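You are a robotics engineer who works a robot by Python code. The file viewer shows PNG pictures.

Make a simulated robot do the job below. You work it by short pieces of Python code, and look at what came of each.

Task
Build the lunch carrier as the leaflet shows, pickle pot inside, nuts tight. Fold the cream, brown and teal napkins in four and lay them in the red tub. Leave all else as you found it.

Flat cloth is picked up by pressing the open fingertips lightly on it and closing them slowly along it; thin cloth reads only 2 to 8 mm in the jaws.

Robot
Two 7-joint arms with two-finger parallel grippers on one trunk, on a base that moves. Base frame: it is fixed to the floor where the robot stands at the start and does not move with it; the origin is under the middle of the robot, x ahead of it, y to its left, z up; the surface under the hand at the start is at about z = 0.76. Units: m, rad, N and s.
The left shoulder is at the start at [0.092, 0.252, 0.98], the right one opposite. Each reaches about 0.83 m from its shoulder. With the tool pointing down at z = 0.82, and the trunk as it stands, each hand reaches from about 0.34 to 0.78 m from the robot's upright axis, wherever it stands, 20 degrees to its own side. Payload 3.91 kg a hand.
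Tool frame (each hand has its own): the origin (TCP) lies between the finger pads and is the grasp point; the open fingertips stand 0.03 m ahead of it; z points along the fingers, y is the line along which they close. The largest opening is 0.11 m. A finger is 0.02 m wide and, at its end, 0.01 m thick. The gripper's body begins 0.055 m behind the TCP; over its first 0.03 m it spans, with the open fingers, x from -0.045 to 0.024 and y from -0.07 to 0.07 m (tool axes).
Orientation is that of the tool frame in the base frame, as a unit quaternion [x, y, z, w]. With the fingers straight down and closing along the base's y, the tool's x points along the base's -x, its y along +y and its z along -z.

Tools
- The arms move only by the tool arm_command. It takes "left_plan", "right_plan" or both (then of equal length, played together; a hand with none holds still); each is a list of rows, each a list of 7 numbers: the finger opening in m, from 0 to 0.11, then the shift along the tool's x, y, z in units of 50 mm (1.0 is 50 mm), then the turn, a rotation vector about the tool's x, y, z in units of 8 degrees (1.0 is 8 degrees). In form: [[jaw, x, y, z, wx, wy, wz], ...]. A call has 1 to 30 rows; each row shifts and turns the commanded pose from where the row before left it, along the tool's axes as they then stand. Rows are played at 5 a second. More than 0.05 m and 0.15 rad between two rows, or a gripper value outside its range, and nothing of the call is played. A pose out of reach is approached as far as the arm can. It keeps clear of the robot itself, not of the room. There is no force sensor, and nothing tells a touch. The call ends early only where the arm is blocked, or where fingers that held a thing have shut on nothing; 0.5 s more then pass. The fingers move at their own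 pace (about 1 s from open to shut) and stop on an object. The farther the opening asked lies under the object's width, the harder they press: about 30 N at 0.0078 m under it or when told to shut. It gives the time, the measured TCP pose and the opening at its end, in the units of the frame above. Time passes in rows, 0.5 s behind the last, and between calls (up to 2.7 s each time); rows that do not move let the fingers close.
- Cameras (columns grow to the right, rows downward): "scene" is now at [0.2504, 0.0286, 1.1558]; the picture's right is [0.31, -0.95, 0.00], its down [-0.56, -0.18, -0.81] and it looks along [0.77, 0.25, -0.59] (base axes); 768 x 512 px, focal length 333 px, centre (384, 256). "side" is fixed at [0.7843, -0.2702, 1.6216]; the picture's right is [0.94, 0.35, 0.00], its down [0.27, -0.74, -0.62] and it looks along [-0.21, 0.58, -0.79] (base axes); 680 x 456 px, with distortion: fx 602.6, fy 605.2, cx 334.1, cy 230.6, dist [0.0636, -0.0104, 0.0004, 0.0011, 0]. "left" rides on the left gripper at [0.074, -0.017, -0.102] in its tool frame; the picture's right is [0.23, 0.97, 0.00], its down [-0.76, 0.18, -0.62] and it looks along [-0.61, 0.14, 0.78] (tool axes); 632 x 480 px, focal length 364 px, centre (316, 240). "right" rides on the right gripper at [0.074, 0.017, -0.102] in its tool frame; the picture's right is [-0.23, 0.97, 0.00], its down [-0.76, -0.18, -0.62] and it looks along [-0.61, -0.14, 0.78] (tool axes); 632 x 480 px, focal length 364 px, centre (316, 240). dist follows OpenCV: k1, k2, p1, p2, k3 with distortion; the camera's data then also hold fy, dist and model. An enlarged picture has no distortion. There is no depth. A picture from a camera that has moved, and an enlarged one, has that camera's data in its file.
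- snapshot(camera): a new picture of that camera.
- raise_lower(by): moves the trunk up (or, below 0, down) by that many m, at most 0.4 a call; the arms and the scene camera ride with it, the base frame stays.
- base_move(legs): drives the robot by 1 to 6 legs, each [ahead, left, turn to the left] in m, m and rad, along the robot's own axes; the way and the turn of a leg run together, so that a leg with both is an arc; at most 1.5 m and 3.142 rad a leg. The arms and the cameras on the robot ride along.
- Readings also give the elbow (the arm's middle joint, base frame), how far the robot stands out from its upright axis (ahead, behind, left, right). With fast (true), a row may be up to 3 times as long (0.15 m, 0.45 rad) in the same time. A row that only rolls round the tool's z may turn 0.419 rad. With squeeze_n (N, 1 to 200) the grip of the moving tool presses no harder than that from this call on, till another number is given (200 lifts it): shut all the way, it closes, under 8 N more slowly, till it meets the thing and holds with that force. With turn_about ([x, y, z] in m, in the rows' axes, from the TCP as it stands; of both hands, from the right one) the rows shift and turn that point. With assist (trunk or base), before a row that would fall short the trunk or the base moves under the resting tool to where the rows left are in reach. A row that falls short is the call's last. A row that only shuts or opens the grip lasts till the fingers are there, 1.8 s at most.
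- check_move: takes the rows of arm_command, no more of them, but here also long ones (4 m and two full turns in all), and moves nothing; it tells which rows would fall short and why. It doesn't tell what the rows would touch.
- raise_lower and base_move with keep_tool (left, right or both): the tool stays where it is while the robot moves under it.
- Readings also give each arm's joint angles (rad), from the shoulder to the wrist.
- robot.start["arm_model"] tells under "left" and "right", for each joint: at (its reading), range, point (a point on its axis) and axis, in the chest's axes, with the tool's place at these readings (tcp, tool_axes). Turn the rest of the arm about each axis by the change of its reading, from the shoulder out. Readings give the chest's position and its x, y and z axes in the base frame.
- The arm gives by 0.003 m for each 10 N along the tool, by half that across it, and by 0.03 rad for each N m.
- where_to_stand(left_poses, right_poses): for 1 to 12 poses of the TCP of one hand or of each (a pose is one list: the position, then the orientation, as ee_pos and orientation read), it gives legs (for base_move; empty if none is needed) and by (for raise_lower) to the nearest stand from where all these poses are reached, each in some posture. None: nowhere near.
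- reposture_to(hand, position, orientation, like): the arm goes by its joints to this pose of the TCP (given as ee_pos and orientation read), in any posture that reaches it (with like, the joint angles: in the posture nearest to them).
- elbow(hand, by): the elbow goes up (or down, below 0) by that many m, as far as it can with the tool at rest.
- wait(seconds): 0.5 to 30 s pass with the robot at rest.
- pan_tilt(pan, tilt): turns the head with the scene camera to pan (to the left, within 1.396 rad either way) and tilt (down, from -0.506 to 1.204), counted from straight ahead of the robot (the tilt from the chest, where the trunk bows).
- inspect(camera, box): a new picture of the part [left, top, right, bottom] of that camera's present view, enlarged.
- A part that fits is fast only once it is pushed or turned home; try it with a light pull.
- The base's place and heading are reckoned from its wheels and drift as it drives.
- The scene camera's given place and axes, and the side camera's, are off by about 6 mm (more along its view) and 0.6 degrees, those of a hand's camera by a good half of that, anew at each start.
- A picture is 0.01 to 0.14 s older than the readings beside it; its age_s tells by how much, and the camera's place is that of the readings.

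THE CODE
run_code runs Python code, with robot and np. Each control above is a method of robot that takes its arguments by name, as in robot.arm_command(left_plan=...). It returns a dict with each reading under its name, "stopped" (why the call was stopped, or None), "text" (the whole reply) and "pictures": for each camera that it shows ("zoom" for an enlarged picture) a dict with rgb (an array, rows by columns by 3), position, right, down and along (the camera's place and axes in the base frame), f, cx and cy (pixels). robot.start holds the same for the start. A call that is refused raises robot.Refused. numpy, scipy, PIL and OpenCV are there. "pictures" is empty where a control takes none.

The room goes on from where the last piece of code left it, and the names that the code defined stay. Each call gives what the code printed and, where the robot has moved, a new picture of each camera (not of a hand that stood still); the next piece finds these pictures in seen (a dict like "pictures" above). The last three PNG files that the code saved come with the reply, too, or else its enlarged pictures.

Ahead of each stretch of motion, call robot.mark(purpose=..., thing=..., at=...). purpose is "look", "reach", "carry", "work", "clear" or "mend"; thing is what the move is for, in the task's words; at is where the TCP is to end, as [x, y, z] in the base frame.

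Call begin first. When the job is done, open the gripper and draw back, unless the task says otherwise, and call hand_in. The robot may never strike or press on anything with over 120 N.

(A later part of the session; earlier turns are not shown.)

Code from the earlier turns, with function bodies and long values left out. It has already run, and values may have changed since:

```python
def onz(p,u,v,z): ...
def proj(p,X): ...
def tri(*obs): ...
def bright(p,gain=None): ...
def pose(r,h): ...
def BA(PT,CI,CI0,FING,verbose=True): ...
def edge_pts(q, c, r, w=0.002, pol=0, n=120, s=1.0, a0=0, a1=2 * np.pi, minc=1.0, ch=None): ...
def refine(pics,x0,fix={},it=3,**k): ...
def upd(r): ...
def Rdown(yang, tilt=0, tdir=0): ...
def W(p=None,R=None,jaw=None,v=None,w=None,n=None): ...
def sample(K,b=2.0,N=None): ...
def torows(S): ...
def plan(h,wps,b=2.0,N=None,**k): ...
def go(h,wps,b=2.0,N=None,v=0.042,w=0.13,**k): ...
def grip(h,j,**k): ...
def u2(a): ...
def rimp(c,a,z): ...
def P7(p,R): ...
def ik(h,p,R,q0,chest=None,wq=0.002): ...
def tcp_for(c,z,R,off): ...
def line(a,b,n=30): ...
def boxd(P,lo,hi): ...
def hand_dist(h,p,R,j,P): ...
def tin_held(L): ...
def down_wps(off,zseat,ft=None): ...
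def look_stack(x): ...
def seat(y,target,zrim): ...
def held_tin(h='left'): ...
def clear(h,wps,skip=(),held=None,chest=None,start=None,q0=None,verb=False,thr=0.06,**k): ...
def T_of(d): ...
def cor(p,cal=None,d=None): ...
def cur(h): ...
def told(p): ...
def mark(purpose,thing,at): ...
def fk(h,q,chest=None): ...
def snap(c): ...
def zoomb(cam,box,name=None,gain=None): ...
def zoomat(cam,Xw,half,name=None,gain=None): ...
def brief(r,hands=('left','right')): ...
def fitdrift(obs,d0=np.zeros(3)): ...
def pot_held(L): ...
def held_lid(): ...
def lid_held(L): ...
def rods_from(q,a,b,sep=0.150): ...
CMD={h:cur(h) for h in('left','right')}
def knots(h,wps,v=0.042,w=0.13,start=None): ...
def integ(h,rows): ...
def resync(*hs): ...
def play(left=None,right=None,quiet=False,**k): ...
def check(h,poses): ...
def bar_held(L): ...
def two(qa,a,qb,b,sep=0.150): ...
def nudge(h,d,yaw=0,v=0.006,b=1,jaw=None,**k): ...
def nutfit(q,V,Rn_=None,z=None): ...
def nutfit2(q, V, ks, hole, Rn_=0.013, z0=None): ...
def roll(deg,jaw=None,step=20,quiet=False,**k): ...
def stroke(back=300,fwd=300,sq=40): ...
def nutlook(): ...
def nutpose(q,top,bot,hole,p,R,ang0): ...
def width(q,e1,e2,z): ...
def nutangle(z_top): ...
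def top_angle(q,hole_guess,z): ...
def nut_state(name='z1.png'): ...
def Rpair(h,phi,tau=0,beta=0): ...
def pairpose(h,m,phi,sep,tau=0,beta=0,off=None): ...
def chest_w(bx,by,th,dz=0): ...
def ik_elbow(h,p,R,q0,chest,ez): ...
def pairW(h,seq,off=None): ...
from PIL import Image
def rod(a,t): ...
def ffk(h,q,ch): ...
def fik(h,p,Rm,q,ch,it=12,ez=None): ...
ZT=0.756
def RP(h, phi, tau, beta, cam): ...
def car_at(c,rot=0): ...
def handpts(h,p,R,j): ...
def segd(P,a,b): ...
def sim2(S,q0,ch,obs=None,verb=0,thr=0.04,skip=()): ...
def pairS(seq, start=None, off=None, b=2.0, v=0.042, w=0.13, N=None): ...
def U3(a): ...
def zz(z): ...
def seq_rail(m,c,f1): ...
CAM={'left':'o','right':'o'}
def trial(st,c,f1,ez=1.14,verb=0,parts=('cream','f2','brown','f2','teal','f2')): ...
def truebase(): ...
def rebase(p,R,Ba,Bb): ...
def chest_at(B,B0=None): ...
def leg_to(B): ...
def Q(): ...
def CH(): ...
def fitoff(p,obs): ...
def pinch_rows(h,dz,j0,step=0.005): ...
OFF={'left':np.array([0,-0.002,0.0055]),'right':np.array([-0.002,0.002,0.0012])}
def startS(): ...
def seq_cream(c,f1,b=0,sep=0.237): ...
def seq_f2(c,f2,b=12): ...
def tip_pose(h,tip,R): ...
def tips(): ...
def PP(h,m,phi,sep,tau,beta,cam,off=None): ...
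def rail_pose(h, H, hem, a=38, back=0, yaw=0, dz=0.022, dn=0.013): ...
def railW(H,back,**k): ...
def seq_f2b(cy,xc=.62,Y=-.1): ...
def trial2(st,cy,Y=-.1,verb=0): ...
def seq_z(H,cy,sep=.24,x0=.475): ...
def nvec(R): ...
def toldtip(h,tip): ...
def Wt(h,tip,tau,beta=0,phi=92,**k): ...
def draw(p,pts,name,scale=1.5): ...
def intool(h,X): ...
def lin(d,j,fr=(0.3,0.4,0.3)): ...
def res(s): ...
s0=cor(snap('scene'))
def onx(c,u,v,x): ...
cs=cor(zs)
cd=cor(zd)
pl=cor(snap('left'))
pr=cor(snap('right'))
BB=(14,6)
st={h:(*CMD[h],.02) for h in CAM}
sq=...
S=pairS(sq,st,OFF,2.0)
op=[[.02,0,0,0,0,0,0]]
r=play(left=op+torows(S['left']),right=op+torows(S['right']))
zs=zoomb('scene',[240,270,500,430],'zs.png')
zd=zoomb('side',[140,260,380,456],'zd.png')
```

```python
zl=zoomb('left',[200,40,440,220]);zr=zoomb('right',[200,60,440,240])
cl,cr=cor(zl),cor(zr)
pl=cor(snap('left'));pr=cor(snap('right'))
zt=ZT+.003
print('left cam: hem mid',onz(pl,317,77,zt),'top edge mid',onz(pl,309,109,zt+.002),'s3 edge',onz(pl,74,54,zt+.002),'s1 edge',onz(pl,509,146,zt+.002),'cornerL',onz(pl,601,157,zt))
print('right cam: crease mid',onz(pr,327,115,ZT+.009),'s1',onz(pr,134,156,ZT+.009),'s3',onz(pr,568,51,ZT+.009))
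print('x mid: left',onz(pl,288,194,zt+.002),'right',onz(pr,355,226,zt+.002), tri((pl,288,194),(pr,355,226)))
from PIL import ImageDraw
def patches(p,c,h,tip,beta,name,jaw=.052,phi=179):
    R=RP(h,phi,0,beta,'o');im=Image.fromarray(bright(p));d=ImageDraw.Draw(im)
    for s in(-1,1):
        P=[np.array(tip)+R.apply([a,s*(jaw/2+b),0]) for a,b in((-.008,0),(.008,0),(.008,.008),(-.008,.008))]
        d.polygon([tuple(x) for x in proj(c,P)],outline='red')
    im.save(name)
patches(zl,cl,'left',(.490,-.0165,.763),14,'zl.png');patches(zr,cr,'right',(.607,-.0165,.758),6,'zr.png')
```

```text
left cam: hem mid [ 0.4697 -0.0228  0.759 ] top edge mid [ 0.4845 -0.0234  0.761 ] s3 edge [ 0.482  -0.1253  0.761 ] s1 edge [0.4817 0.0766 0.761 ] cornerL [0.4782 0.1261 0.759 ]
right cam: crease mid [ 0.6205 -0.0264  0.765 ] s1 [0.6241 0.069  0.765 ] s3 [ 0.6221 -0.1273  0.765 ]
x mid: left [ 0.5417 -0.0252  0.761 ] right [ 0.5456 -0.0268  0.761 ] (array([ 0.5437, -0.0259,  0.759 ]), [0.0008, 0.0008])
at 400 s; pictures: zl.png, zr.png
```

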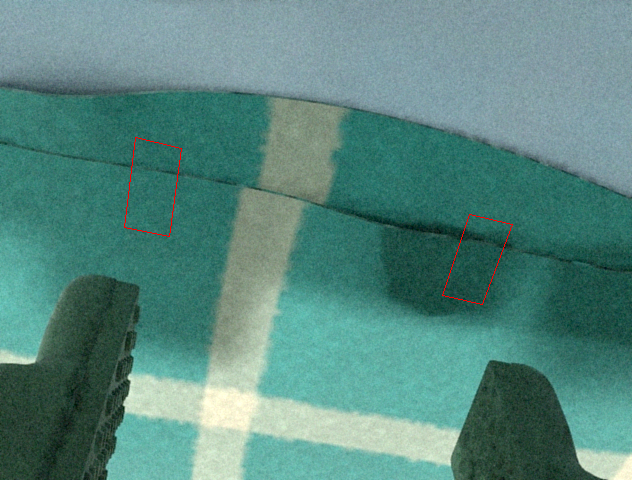

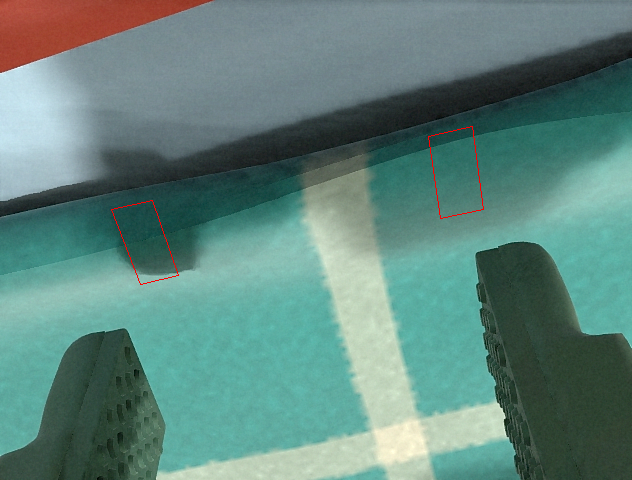

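```python
TT={'left':np.array([.487,-.0182,.7645]),'right':np.array([.604,-.0195,.756])}
rows={}
for h,be in zip(('left','right'),BB):
    R=RP(h,179,0,be,'o');p=TT[h]-R.apply([0,0,.03])
    rows[h]=plan(h,[W(p+[0,0,.008],R,jaw=.052,n=2),W(p,R,jaw=.052,n=2)],0.5,4)
mark('reach','teal napkin',list(map(float,TT['left']+[0,0,.03])))
r=play(**rows)
print({h:toldtip(h) for h in CAM})
zl=zoomb('left',[200,90,440,270],'zl.png');zr=zoomb('right',[200,90,440,270],'zr.png')
```

```text
t=401.3 stopped=None
 left p=[ 0.4799 -0.0181  0.7944] yang=88.7 z=[ 0.246 -0.007 -0.969] w=0.0499
   q=[1.491, 0.215, -1.484, 1.817, 0.794, -1.632, 1.454] elbow=[0.3819, 0.289, 0.966]
 right p=[ 0.6079 -0.0204  0.7882] yang=-90.9 z=[-0.102  0.001 -0.995] w=0.0517
   q=[1.833, 0.115, -1.751, 1.091, 1.569, -1.349, -2.082] elbow=[0.457, -0.2631, 1.0629]
   meas-cmd mm [ 0.2 -0.1  0.8] rot [-0.002 -0.004 -0.004]
   meas-cmd mm [ 0.8 -0.9  2.4] rot [-0.001 -0.003  0.002]
Traceback (most recent call last):
  File "code243", line 8, in <module>
    print({h:toldtip(h) for h in CAM})
             ~~~~~~~^^^
TypeError: toldtip() missing 1 required positional argument: 'tip'
at 401 s; pictures: scene, right, left, side
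```

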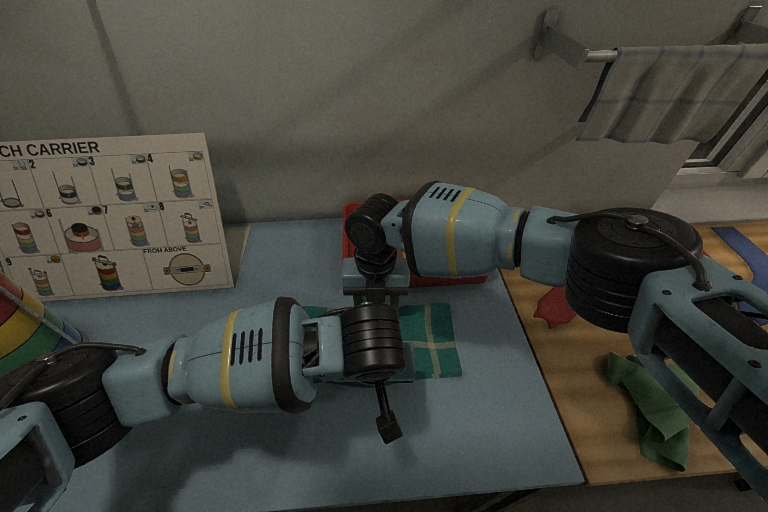

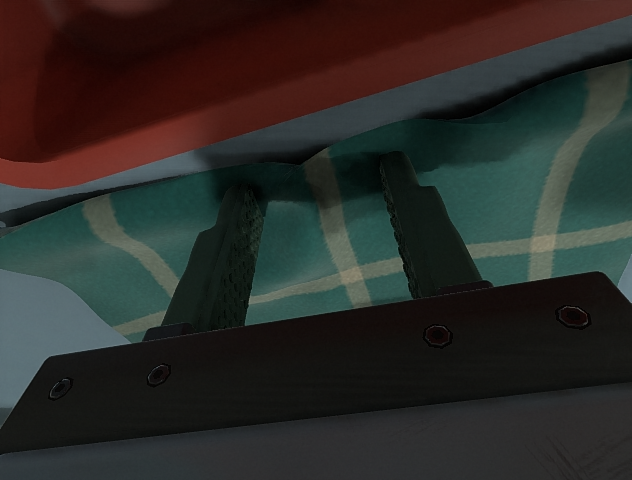

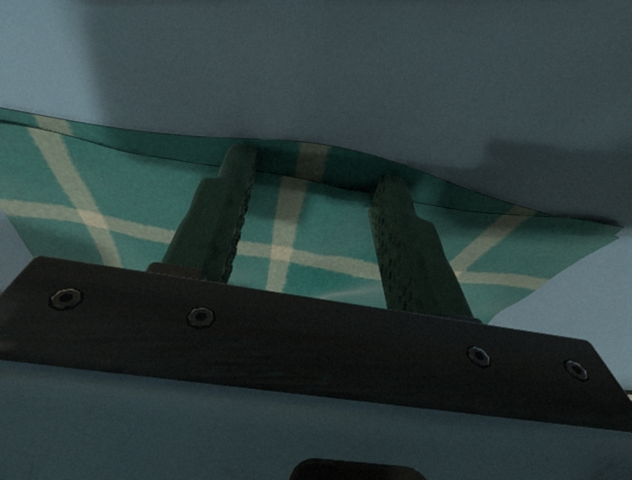

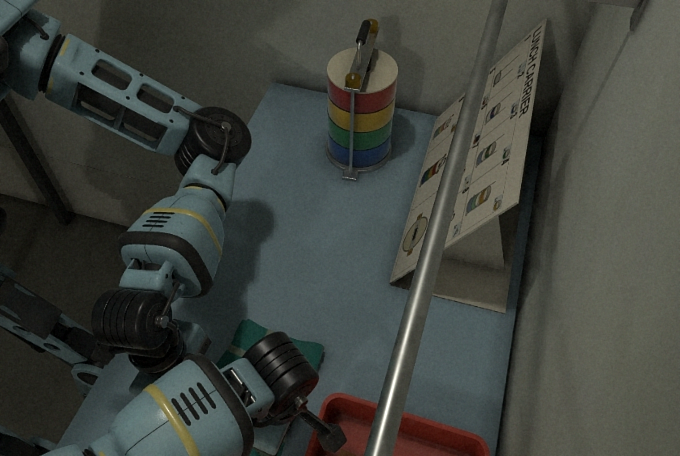

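```python
r=play(left=pinch_rows('left',0,.052),right=pinch_rows('right',0,.052))
zl=zoomb('left',[200,90,440,270],'zl.png');zr=zoomb('right',[200,90,440,270],'zr.png')
```

```text
t=409.1 stopped=None
 left p=[ 0.4803 -0.0183  0.7945] yang=88.8 z=[ 0.248 -0.001 -0.969] w=0.0083
   q=[1.492, 0.211, -1.484, 1.813, 0.791, -1.637, 1.454] elbow=[0.3821, 0.287, 0.9663]
 right p=[ 0.6075 -0.02    0.7881] yang=-91.0 z=[-0.1   -0.001 -0.995] w=0.0029
   q=[1.833, 0.117, -1.749, 1.094, 1.566, -1.349, -2.075] elbow=[0.457, -0.2629, 1.0618]
   meas-cmd mm [ 0.6 -0.3  0.9] rot [ 0.004 -0.006 -0.004]
   meas-cmd mm [ 0.4 -0.5  2.3] rot [-0.003 -0.005  0.   ]
at 409 s; pictures: scene, right, left, side, zl.png, zr.png
```

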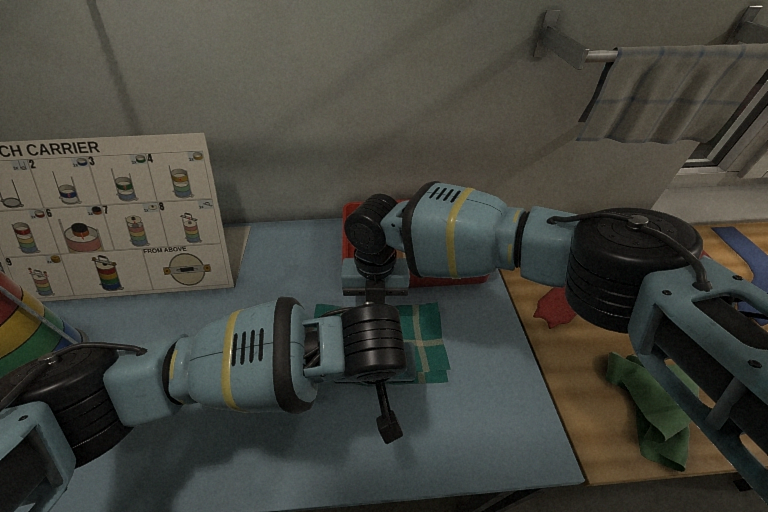

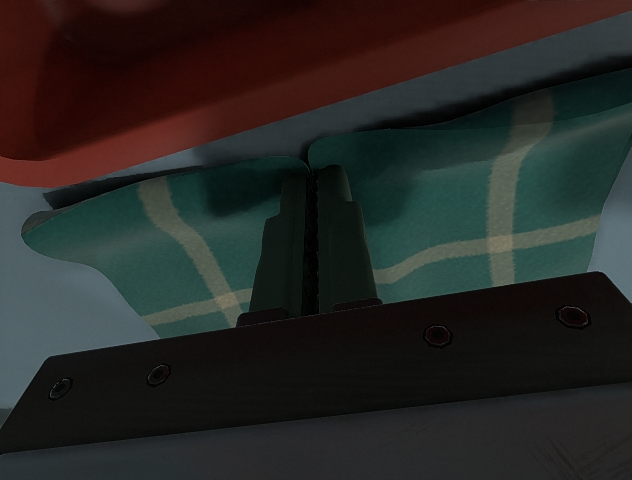

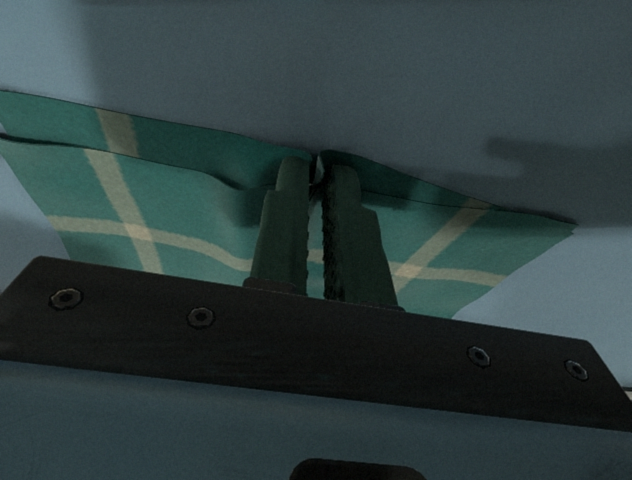

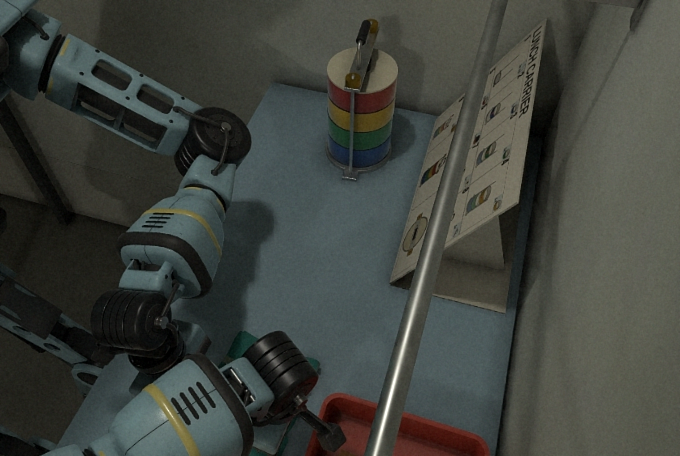

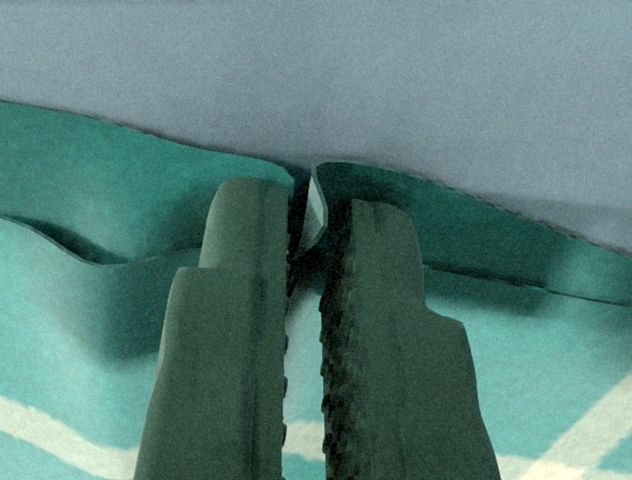

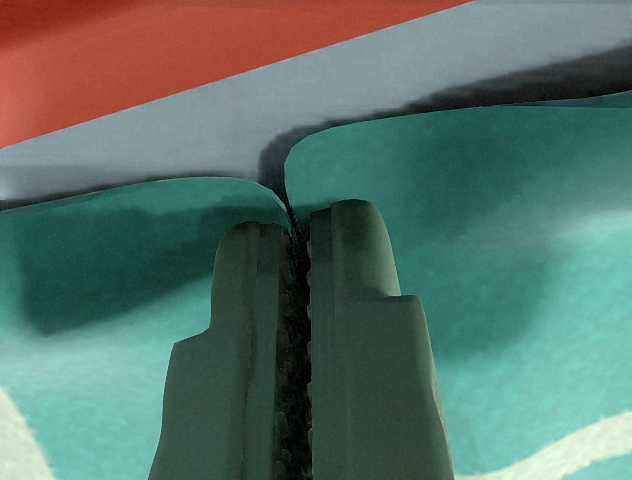

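```python
zl=zoomb('left',[270,135,370,215],'zl.png',);zr=zoomb('right',[260,130,360,210],'zr.png');zs=zoomb('scene',[290,280,470,400],'zs.png')
for p,n in((zl,'zl.png'),(zr,'zr.png')):
    a_=p['rgb'].astype(float);a_=(a_/np.percentile(a_,99.5)).clip(0,1)**0.6*255;Image.fromarray(a_.astype(np.uint8)).save(n)
```

```text
at 409 s; pictures: zs.png, zl.png, zr.png
```

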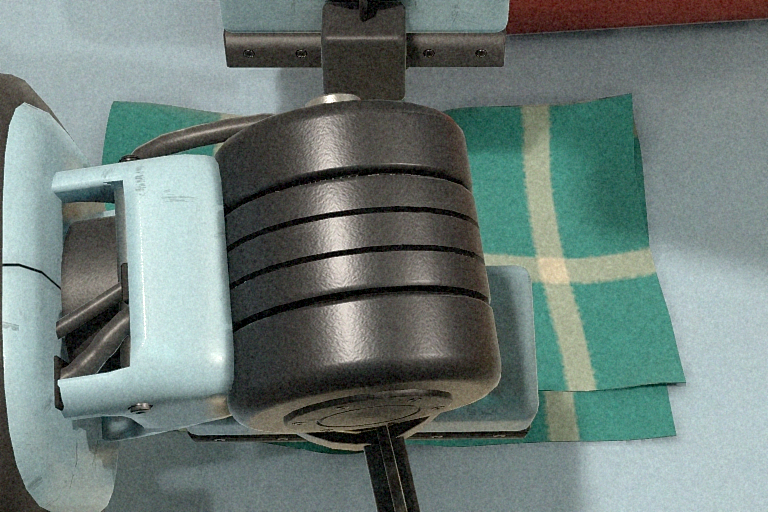

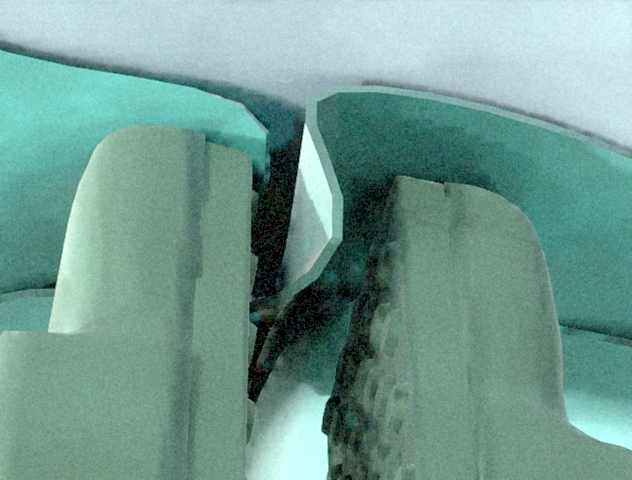

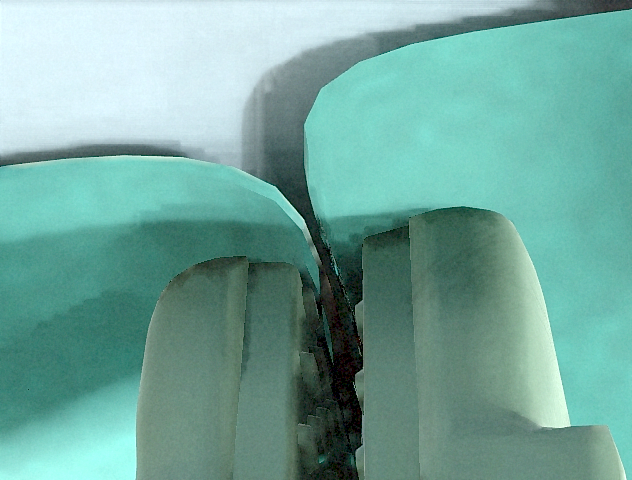

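```python
print(tips())
sq=[((.546,-.019,.80),179,.117,0,BB,dict(v=.022)),((.543,-.022,.86),178,.115,0,(13,7),dict(v=.03)),((.54,-.03,.915),168,.114,2,(11,9),dict(v=.03))]
S=pairS(sq,startS(),OFF,1.5)
q=sim2(S,Q(),CH())
mark('work','teal napkin',list(map(float,S['left'][-1][0])))
r=play(left=torows(S['left']),right=torows(S['right']))
zs=zoomb('scene',[280,260,490,400],'zs.png');zd=zoomb('side',[140,260,380,456],'zd.png')
```

```text
{'left': array([ 0.487 , -0.0162,  0.759 ]), 'right': array([ 0.606 , -0.0215,  0.7548])}
8 rows {'lmarg': (0.112, 8, 'j6'), 'r:tub': (0.021, 0, 'body')}
t=411.2 stopped=None
 left p=[ 0.479  -0.0199  0.9492] yang=78.1 z=[ 0.195 -0.007 -0.981] w=0.0027
   q=[1.878, 0.201, -1.417, 1.908, 1.262, -1.737, 1.381] elbow=[0.4259, 0.2871, 1.088]
 right p=[ 0.5989 -0.0433  0.9462] yang=-101.8 z=[-0.144  0.065 -0.988] w=0.0029
   q=[2.059, 0.283, -1.613, 1.34, 1.756, -1.545, -1.826] elbow=[0.4629, -0.318, 1.1421]
   meas-cmd mm [ 0.6  0.  -0.7] rot [-0.001 -0.002  0.002]
   meas-cmd mm [ 0.8 -1.5  0.4] rot [-0.001 -0.002  0.004]
at 412 s; pictures: scene, right, left, side, zs.png, zd.png
```

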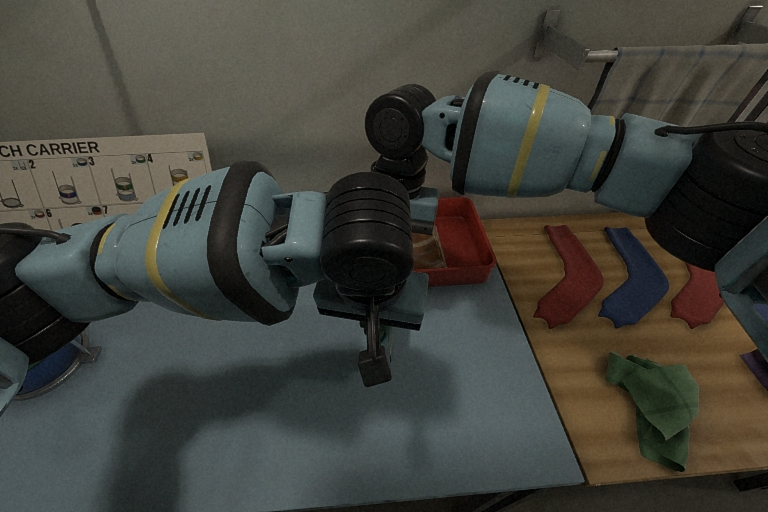

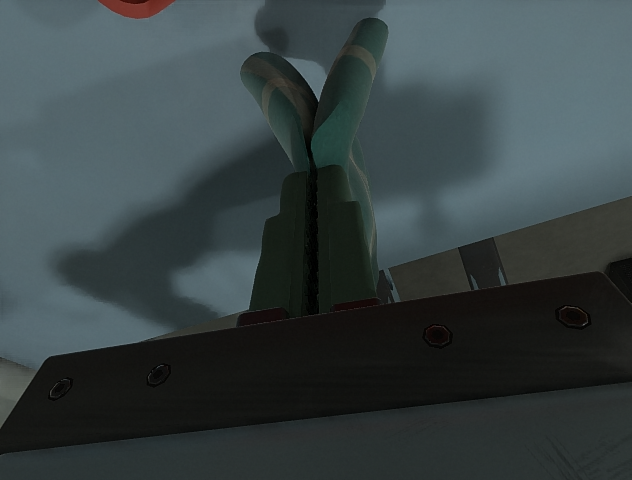

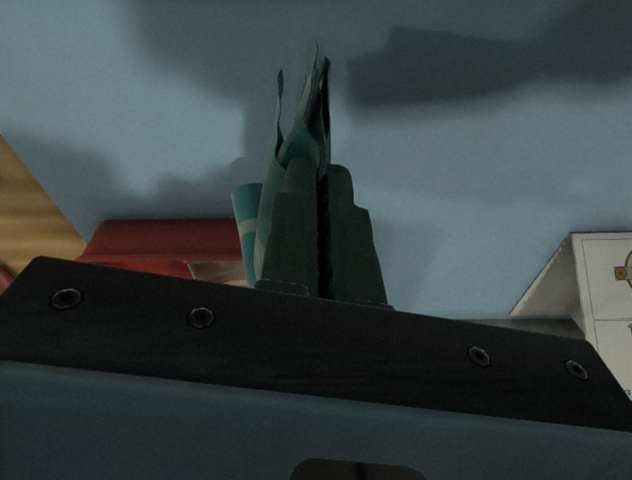

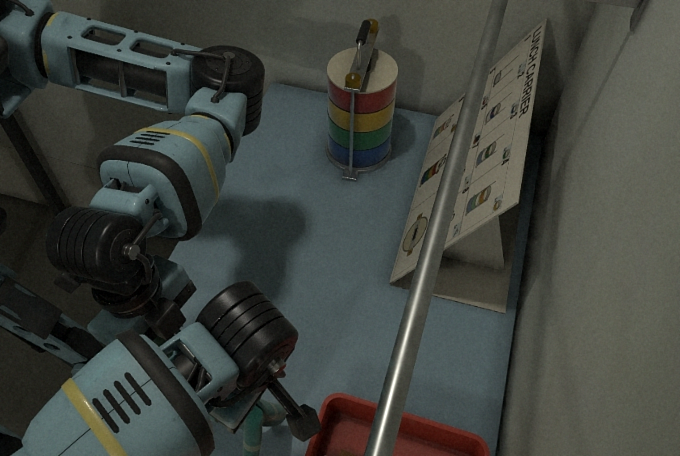

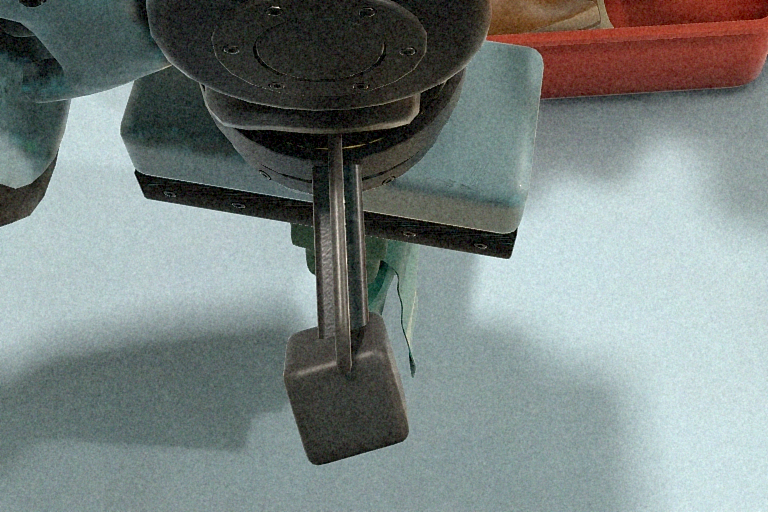

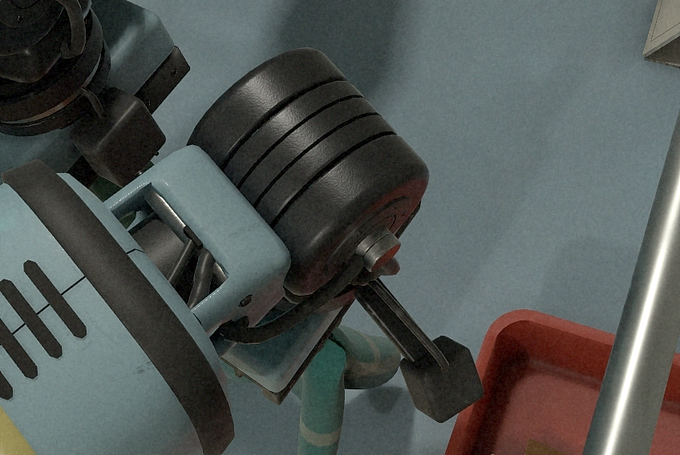

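```python
for nm,(u,v,z) in dict(fl=(374,226,.772),fr=(431,221,.785),nl=(373,270,.772),nr=(441,267,.785),creamR=(446,266,.765),rimL=(343,250,.828),rimR=(487,240,.828)).items(): print(nm,np.round(onz(s0,u,v,z),3))
Y=-.072;BB2=(7,13);sp=.112
sq=[((.565,-.062,.975),118,sp,22,BB2,dict()),((.62,-.076,.99),94,sp,46,BB2,dict()),((.70,Y,.988),92,sp,64,BB2,dict()),((.76,Y,.982),92,sp,68,BB2,dict()),((.812,Y,.965),92,sp,65,BB2,dict(v=.035)),((.822,Y,.942),92,sp,58,BB2,dict(v=.025))]
S=pairS(sq,startS(),OFF,2.0)
q=sim2(S,Q(),CH(),verb=3)
r=robot.check_move(left_plan=torows(S['left']),right_plan=torows(S['right']));print(r['text'])
```

```text
fl [ 0.855 -0.02   0.772]
fr [ 0.854 -0.156  0.785]
nl [ 0.715 -0.016  0.772]
nr [ 0.707 -0.158  0.785]
creamR [ 0.727 -0.175  0.765]
rimL [0.722 0.043 0.828]
rimR [ 0.74  -0.254  0.828]
0 l [ 0.48 -0.02  0.95] q[ 1.9  0.2 -1.4  1.9  1.3 -1.7  1.4] el[0.43 0.29 1.09] r [ 0.6  -0.04  0.95] q[ 2.1  0.3 -1.6  1.3  1.8 -1.5 -1.8] el[ 0.46 -0.32  1.14]
3 l [ 0.49 -0.02  0.97] q[ 2.   0.2 -1.4  1.9  1.3 -1.7  1.1] el[0.43 0.28 1.11] r [ 0.59 -0.07  0.96] q[ 2.1  0.4 -1.6  1.5  1.7 -1.4 -1.5] el[ 0.45 -0.37  1.15]
6 l [ 0.51 -0.02  0.99] q[ 2.   0.2 -1.5  1.8  1.3 -1.7  0.7] el[0.43 0.28 1.14] r [ 0.59 -0.1   0.99] q[ 2.1  0.6 -1.5  1.8  1.7 -1.3 -1.2] el[ 0.43 -0.43  1.15]
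9 l [ 0.54 -0.02  1.01] q[ 2.1  0.2 -1.5  1.8  1.2 -1.7  0.4] el[0.43 0.28 1.16] r [ 0.59 -0.12  1.  ] q[ 2.1  0.8 -1.6  2.   1.4 -1.1 -0.7] el[ 0.4  -0.48  1.16]
12 l [ 0.58 -0.02  1.01] q[ 2.1  0.2 -1.6  1.9  0.9 -1.5  0.2] el[0.43 0.3  1.17] r [ 0.6  -0.14  1.01] q[ 2.1  0.8 -1.6  2.2  1.  -1.1 -0.3] el[ 0.39 -0.49  1.15]
15 l [ 0.67 -0.02  1.01] q[ 2.1  0.2 -1.8  1.7  0.5 -1.3  0.1] el[0.43 0.3  1.15] r [ 0.67 -0.13  1.  ] q[ 2.   0.8 -1.6  2.   0.4 -1.1 -0.1] el[ 0.4  -0.47  1.11]
18 l [ 0.77 -0.02  0.98] q[ 2.   0.1 -1.8  1.3  0.4 -1.   0. ] el[0.44 0.26 1.13] r [ 0.77 -0.13  0.98] q[ 1.9  0.6 -1.6  1.6  0.4 -0.8 -0.2] el[ 0.43 -0.43  1.1 ]
20 l [ 0.79 -0.02  0.96] q[ 2.   0.  -1.8  1.1  0.6 -0.9 -0.1] el[0.44 0.23 1.12] r [ 0.8  -0.13  0.96] q[ 2.   0.6 -1.7  1.4  0.6 -0.7 -0.3] el[ 0.44 -0.41  1.11]
20 rows {'hh': (0.035, 5, '')}
every row is in reach
at 413 s; pictures: scene, side
```

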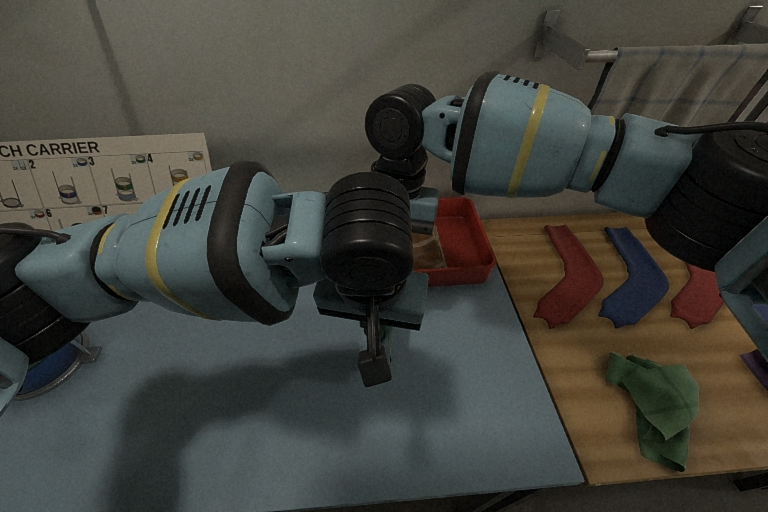

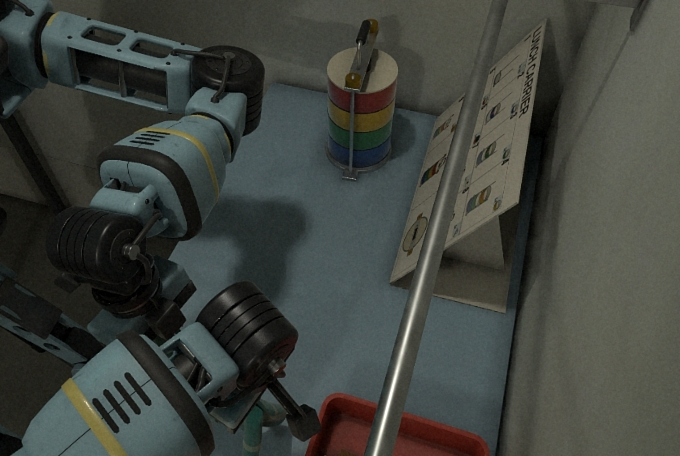

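```python
Y=-.069
sq=[((.565,-.058,.975),118,sp,22,BB2,dict()),((.62,-.072,.99),94,sp,46,BB2,dict()),((.70,Y,.988),92,sp,64,BB2,dict()),((.76,Y,.982),92,sp,68,BB2,dict()),((.812,Y,.965),92,sp,65,BB2,dict(v=.035)),((.822,Y,.942),92,sp,58,BB2,dict(v=.025))]
S=pairS(sq,startS(),OFF,2.0)
q=sim2(S,Q(),CH())
mark('carry','teal napkin',list(map(float,S['left'][-1][0])))
r=play(left=torows(S['left']),right=torows(S['right']))
zs=zoomb('scene',[300,150,510,300],'zs.png');zd=zoomb('side',[300,300,520,456],'zd.png')
```

```text
20 rows {'hh': (0.035, 5, '')}
t=417.5 stopped=None
 left p=[ 0.7956 -0.0123  0.9627] yang=1.8 z=[ 0.844 -0.095 -0.527] w=0.0025
   q=[2.014, 0.044, -1.787, 1.065, 0.651, -0.852, -0.157] elbow=[0.434, 0.2349, 1.122]
 right p=[ 0.7984 -0.131   0.9595] yang=-178.3 z=[ 0.821  0.255 -0.511] w=0.0027
   q=[1.948, 0.555, -1.67, 1.424, 0.604, -0.703, -0.29] elbow=[0.4371, -0.4051, 1.1057]
   meas-cmd mm [ 1.  -0.1 -0.6] rot [-0.     0.002 -0.003]
   meas-cmd mm [ 1.  -0.5  0.8] rot [ 0.003 -0.006 -0.   ]
at 419 s; pictures: scene, right, left, side, zs.png, zd.png
```

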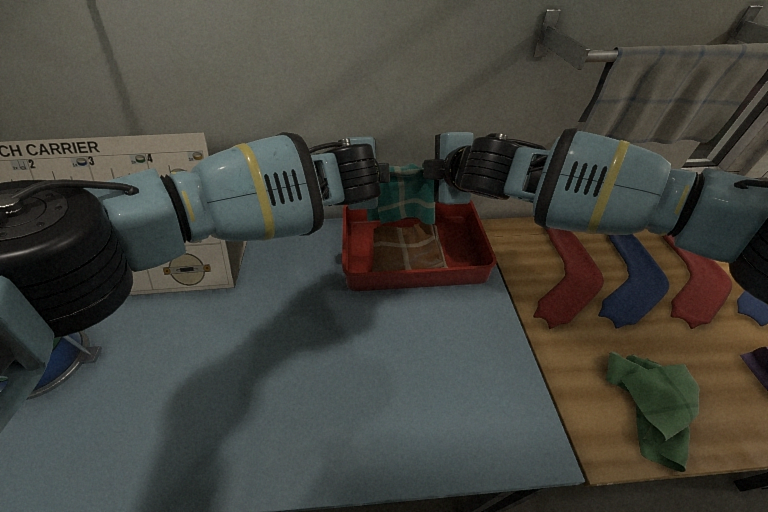

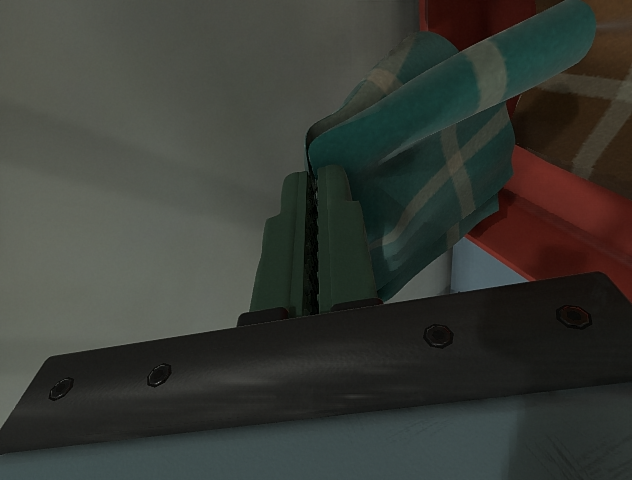

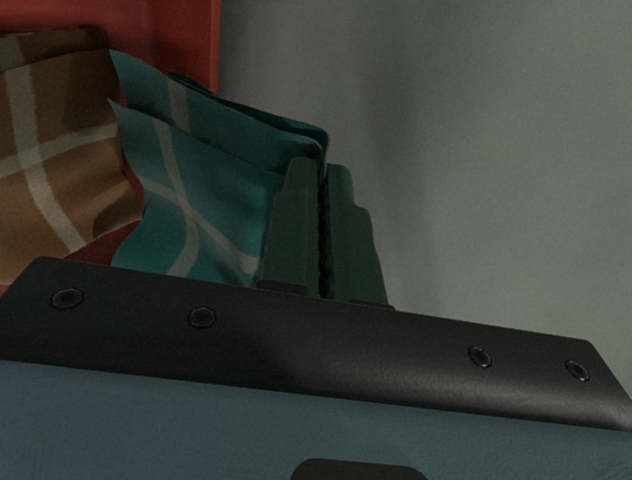

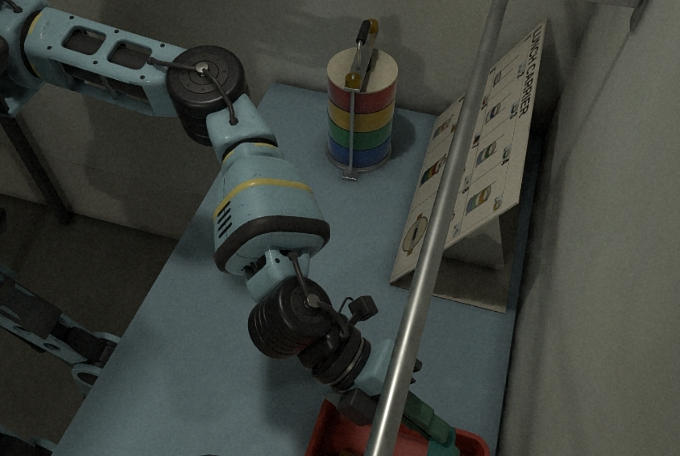

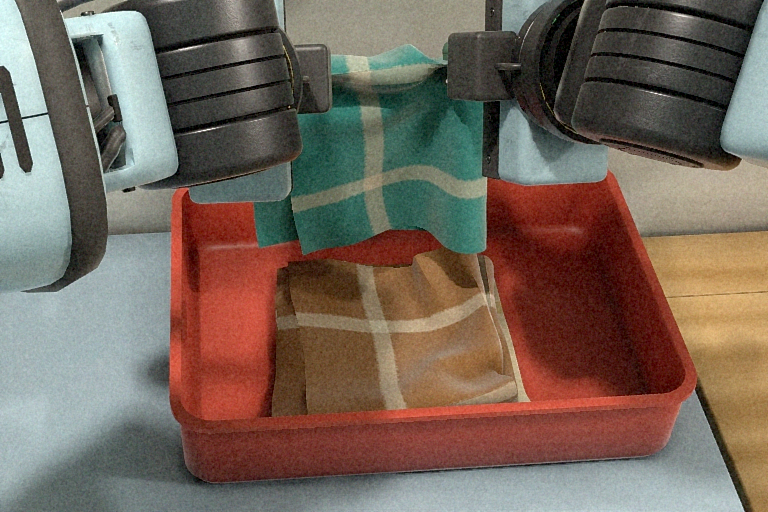

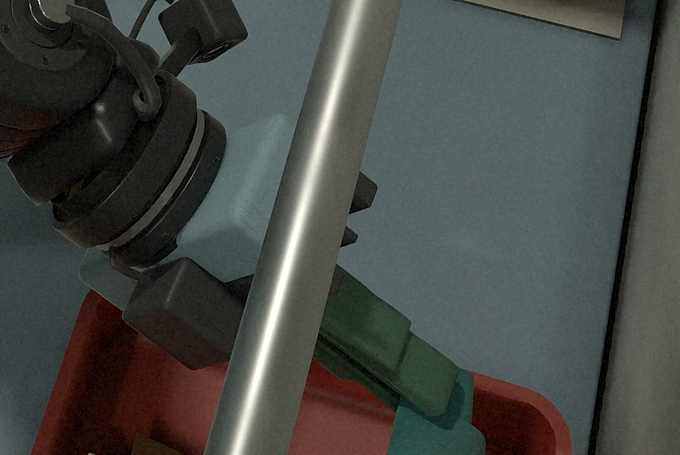

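```python
cs=cor(zs);pl=cor(snap('left'));pr=cor(snap('right'))
print('outer near corner',tri((cs,303,255),(pl,110,99)))
print('inner corner',tri((cs,259,246),(pl,110,50)))
print('stripe hem',tri((cs,381,232),(pl,170,275)), tri((cs,381,232),(pr,505,107)))
print('near tube end',tri((cs,478,253),(pr,592,22)))
print('corner via right',tri((cs,303,255),(pr,499,207)))
zl=zoomb('left',[60,20,340,280],'zl.png');zr=zoomb('right',[290,0,620,290],'zr.png')
```

```text
outer near corner (array([ 0.82  , -0.0387,  0.8114]), [0.0037, 0.0037])
inner corner (array([ 0.8188, -0.0098,  0.8202]), [0.003, 0.003])
stripe hem (array([ 0.7749, -0.0847,  0.8866]), [0.0177, 0.0177]) (array([ 0.8274, -0.0894,  0.8173]), [0.0015, 0.0015])
near tube end (array([ 0.7935, -0.148 ,  0.8279]), [0.0006, 0.0006])
corner via right (array([ 0.8021, -0.0351,  0.8288]), [0.0046, 0.0046])
at 419 s; pictures: zl.png, zr.png
```

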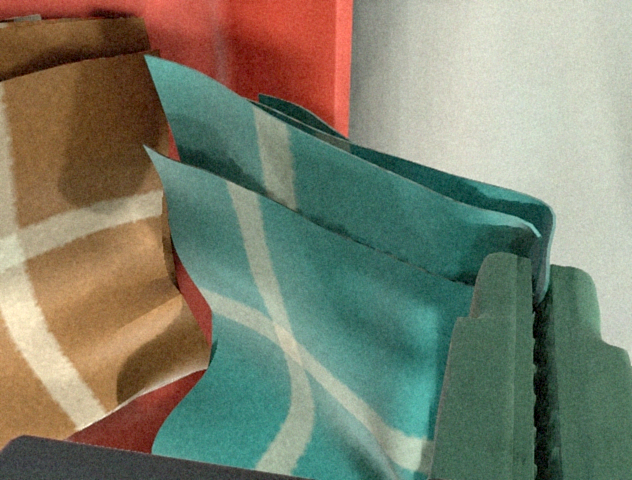

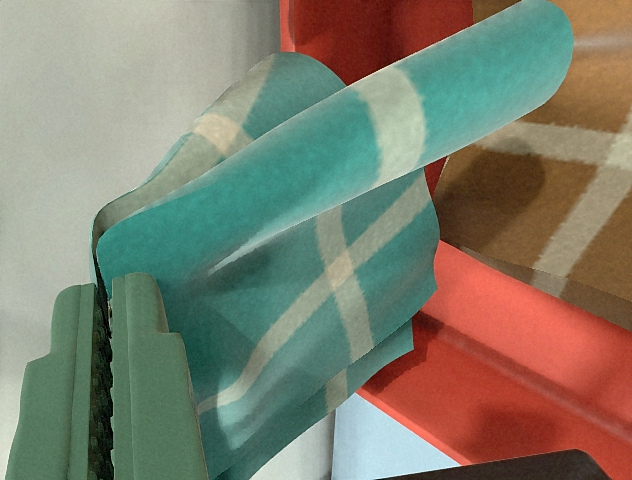

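```python
Y=-.067
sq=[((.828,Y,.922),92,sp,58,BB2,dict(v=.02)),((.849,Y,.914),92,sp,58,BB2,dict(v=.02)),((.846,Y,.899),92,sp,57,BB2,dict(v=.015))]
S=pairS(sq,startS(),OFF,1.0)
q=sim2(S,Q(),CH())
mark('carry','teal napkin',list(map(float,S['left'][-1][0])))
r=play(left=torows(S['left']),right=torows(S['right']))
zs=zoomb('scene',[320,160,500,290],'zs.png')
```

```text
4 rows {}
t=419.9 stopped=None
 left p=[ 0.82   -0.0103  0.92  ] yang=1.8 z=[ 0.838 -0.093 -0.538] w=0.0025
   q=[1.923, -0.047, -1.789, 0.82, 0.667, -0.721, -0.241] elbow=[0.431, 0.2052, 1.0921]
 right p=[ 0.8224 -0.1294  0.9162] yang=-178.3 z=[ 0.809  0.253 -0.53 ] w=0.0027
   q=[1.885, 0.471, -1.682, 1.234, 0.625, -0.597, -0.339] elbow=[0.4451, -0.3792, 1.085]
   meas-cmd mm [ 1.1 -0.  -0.7] rot [ 0.002 -0.004 -0.001]
   meas-cmd mm [ 0.7 -0.8  0.1] rot [ 0.003 -0.    -0.002]
at 420 s; pictures: scene, right, left, side, zs.png
```

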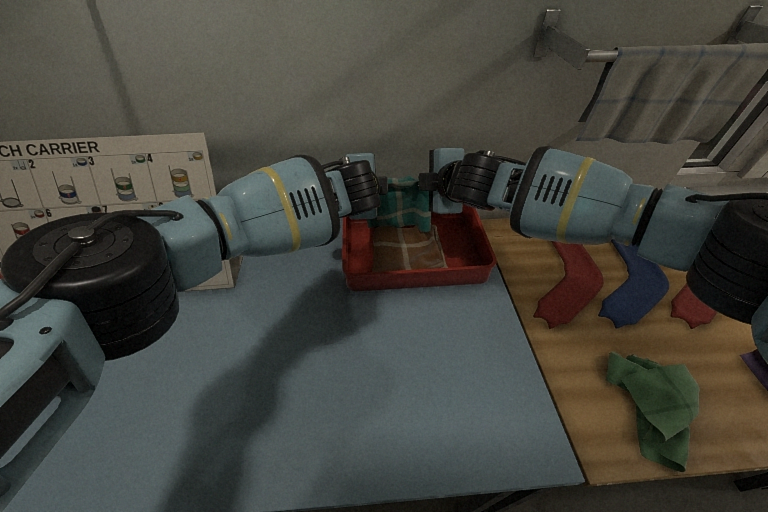

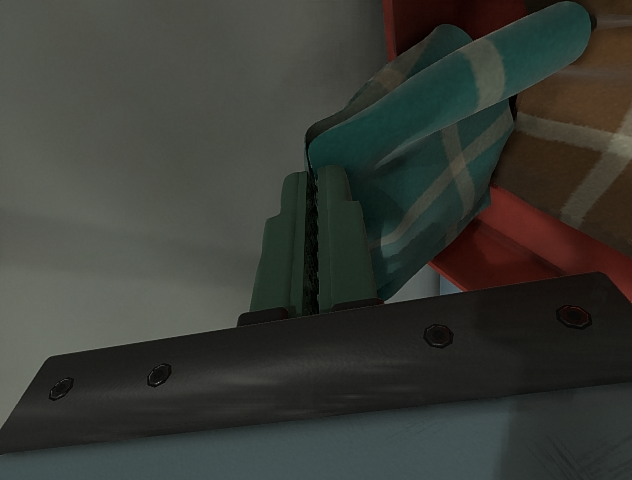

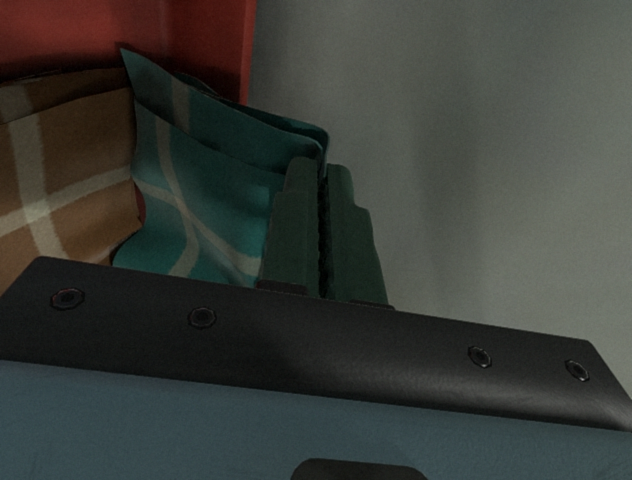

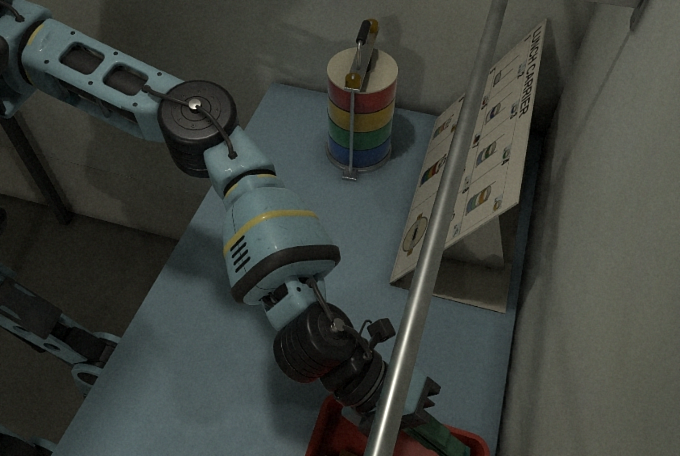

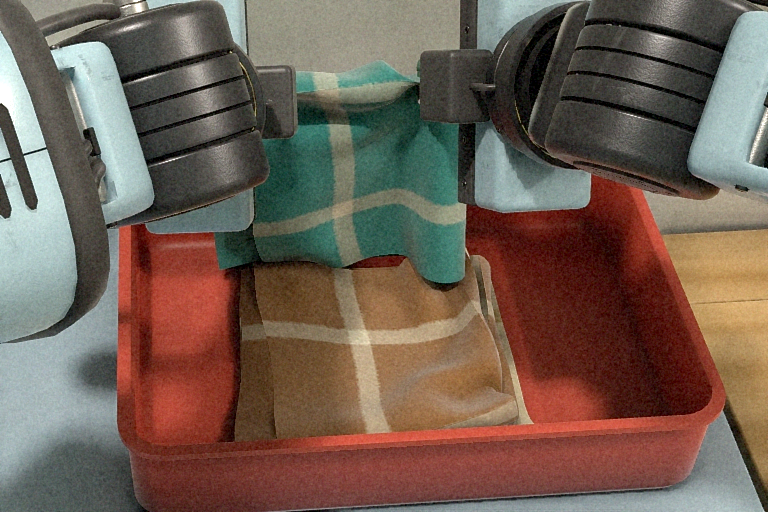

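```python
sq=[((.805,Y,.892),92,sp,53,BB2,dict(v=.025)),((.766,Y,.868),92,sp,43,BB2,dict(v=.025)),((.742,Y,.842),92,sp,35,BB2,dict(v=.022)),((.727,Y,.82),92,sp,30,BB2,dict(v=.018))]
S=pairS(sq,startS(),OFF,1.5)
q=sim2(S,Q(),CH())
mark('carry','teal napkin',list(map(float,S['left'][-1][0])))
r=play(left=torows(S['left']),right=torows(S['right']))
zs=zoomb('scene',[320,160,500,290],'zs.png')
```

```text
8 rows {'l:tub': (0.038, 8, 'f'), 'r:tub': (0.033, 8, 'f')}
t=422.7 stopped=None
 left p=[ 0.7105 -0.0099  0.8507] yang=2.0 z=[ 0.504 -0.103 -0.857] w=0.0025
   q=[1.902, 0.087, -1.751, 1.147, 1.063, -1.002, -0.367] elbow=[0.4299, 0.2489, 1.0852]
 right p=[ 0.7129 -0.1291  0.8472] yang=-178.0 z=[ 0.477  0.246 -0.844] w=0.0027
   q=[1.901, 0.559, -1.749, 1.471, 1.107, -0.84, -0.489] elbow=[0.4351, -0.4071, 1.0898]
   meas-cmd mm [ 0.5 -0.  -0.6] rot [ 0.001 -0.005  0.001]
   meas-cmd mm [ 0.3 -0.9  0.7] rot [0.003 0.001 0.002]
at 423 s; pictures: scene, right, left, side, zs.png
```

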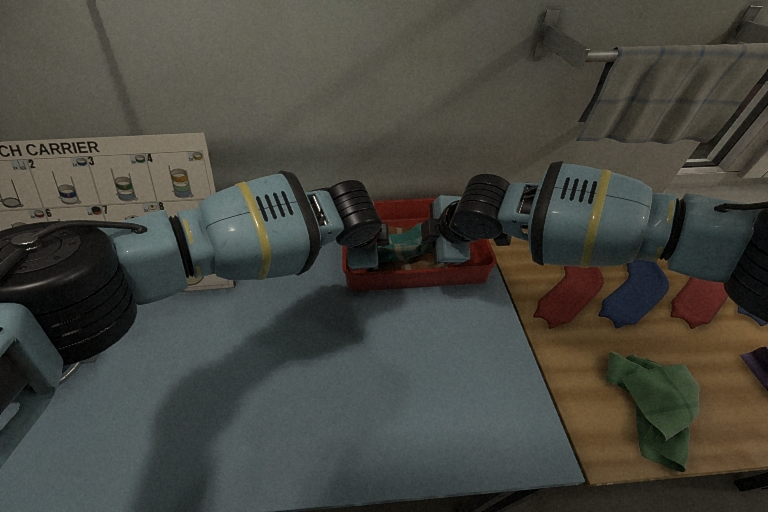

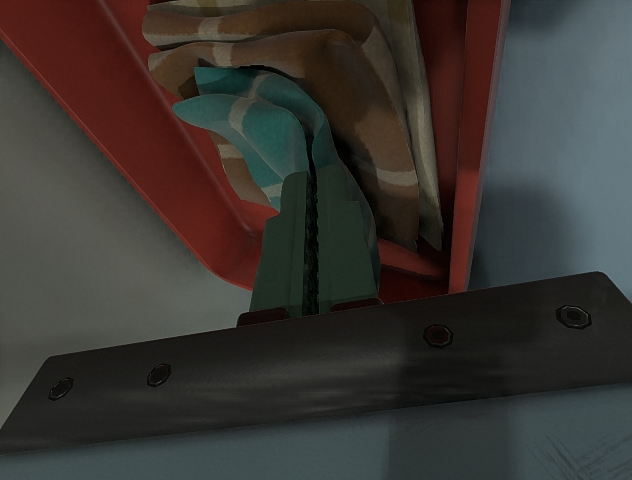

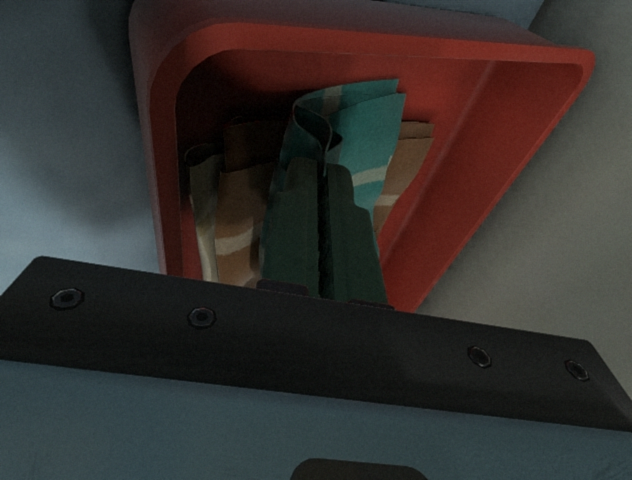

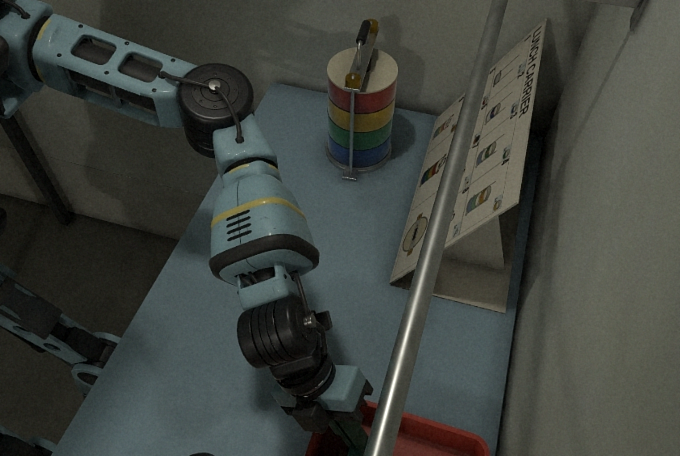

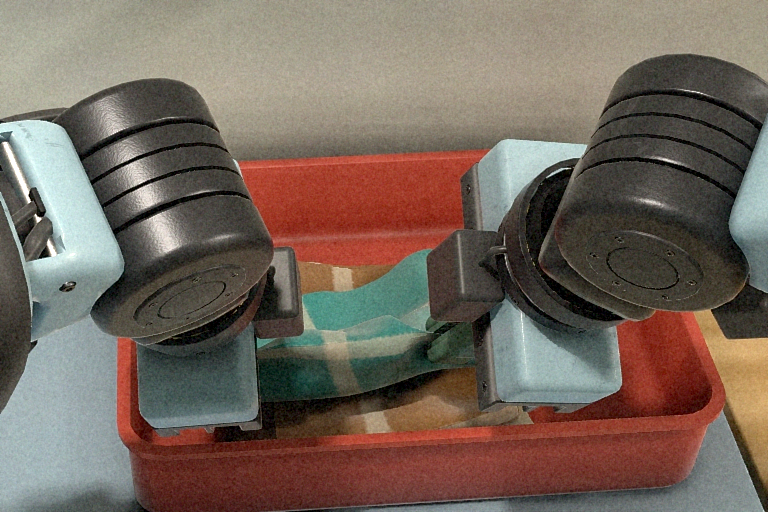

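```python
pl=cor(snap('left'));pr=cor(snap('right'));cs=cor(zs)
print('L corners',onz(pl,398,79,.763),onz(pl,404,93,.772),'brown',onz(pl,433,138,.775),'bend',onz(pl,293,105,.78))
print('tubes',onz(pr,173,110,.815),onz(pr,195,72,.80),'brown',onz(pr,149,60,.79))
print('far edge scene',onz(cs,335,291,.782),onz(cs,425,250,.815))
zl=zoomb('left',[240,50,460,220],'zl.png');zr=zoomb('right',[130,20,400,230],'zr.png')
```

```text
L corners [0.8115 0.0028 0.763 ] [ 0.8113 -0.0013  0.772 ] brown [ 0.8534 -0.031   0.775 ] bend [ 0.7347 -0.005   0.78  ]
tubes [ 0.7983 -0.1472  0.815 ] [ 0.7911 -0.1568  0.8   ] brown [ 0.8314 -0.1545  0.79  ]
far edge scene [ 0.8151 -0.0741  0.782 ] [ 0.8119 -0.1243  0.815 ]
at 423 s; pictures: zl.png, zr.png
```

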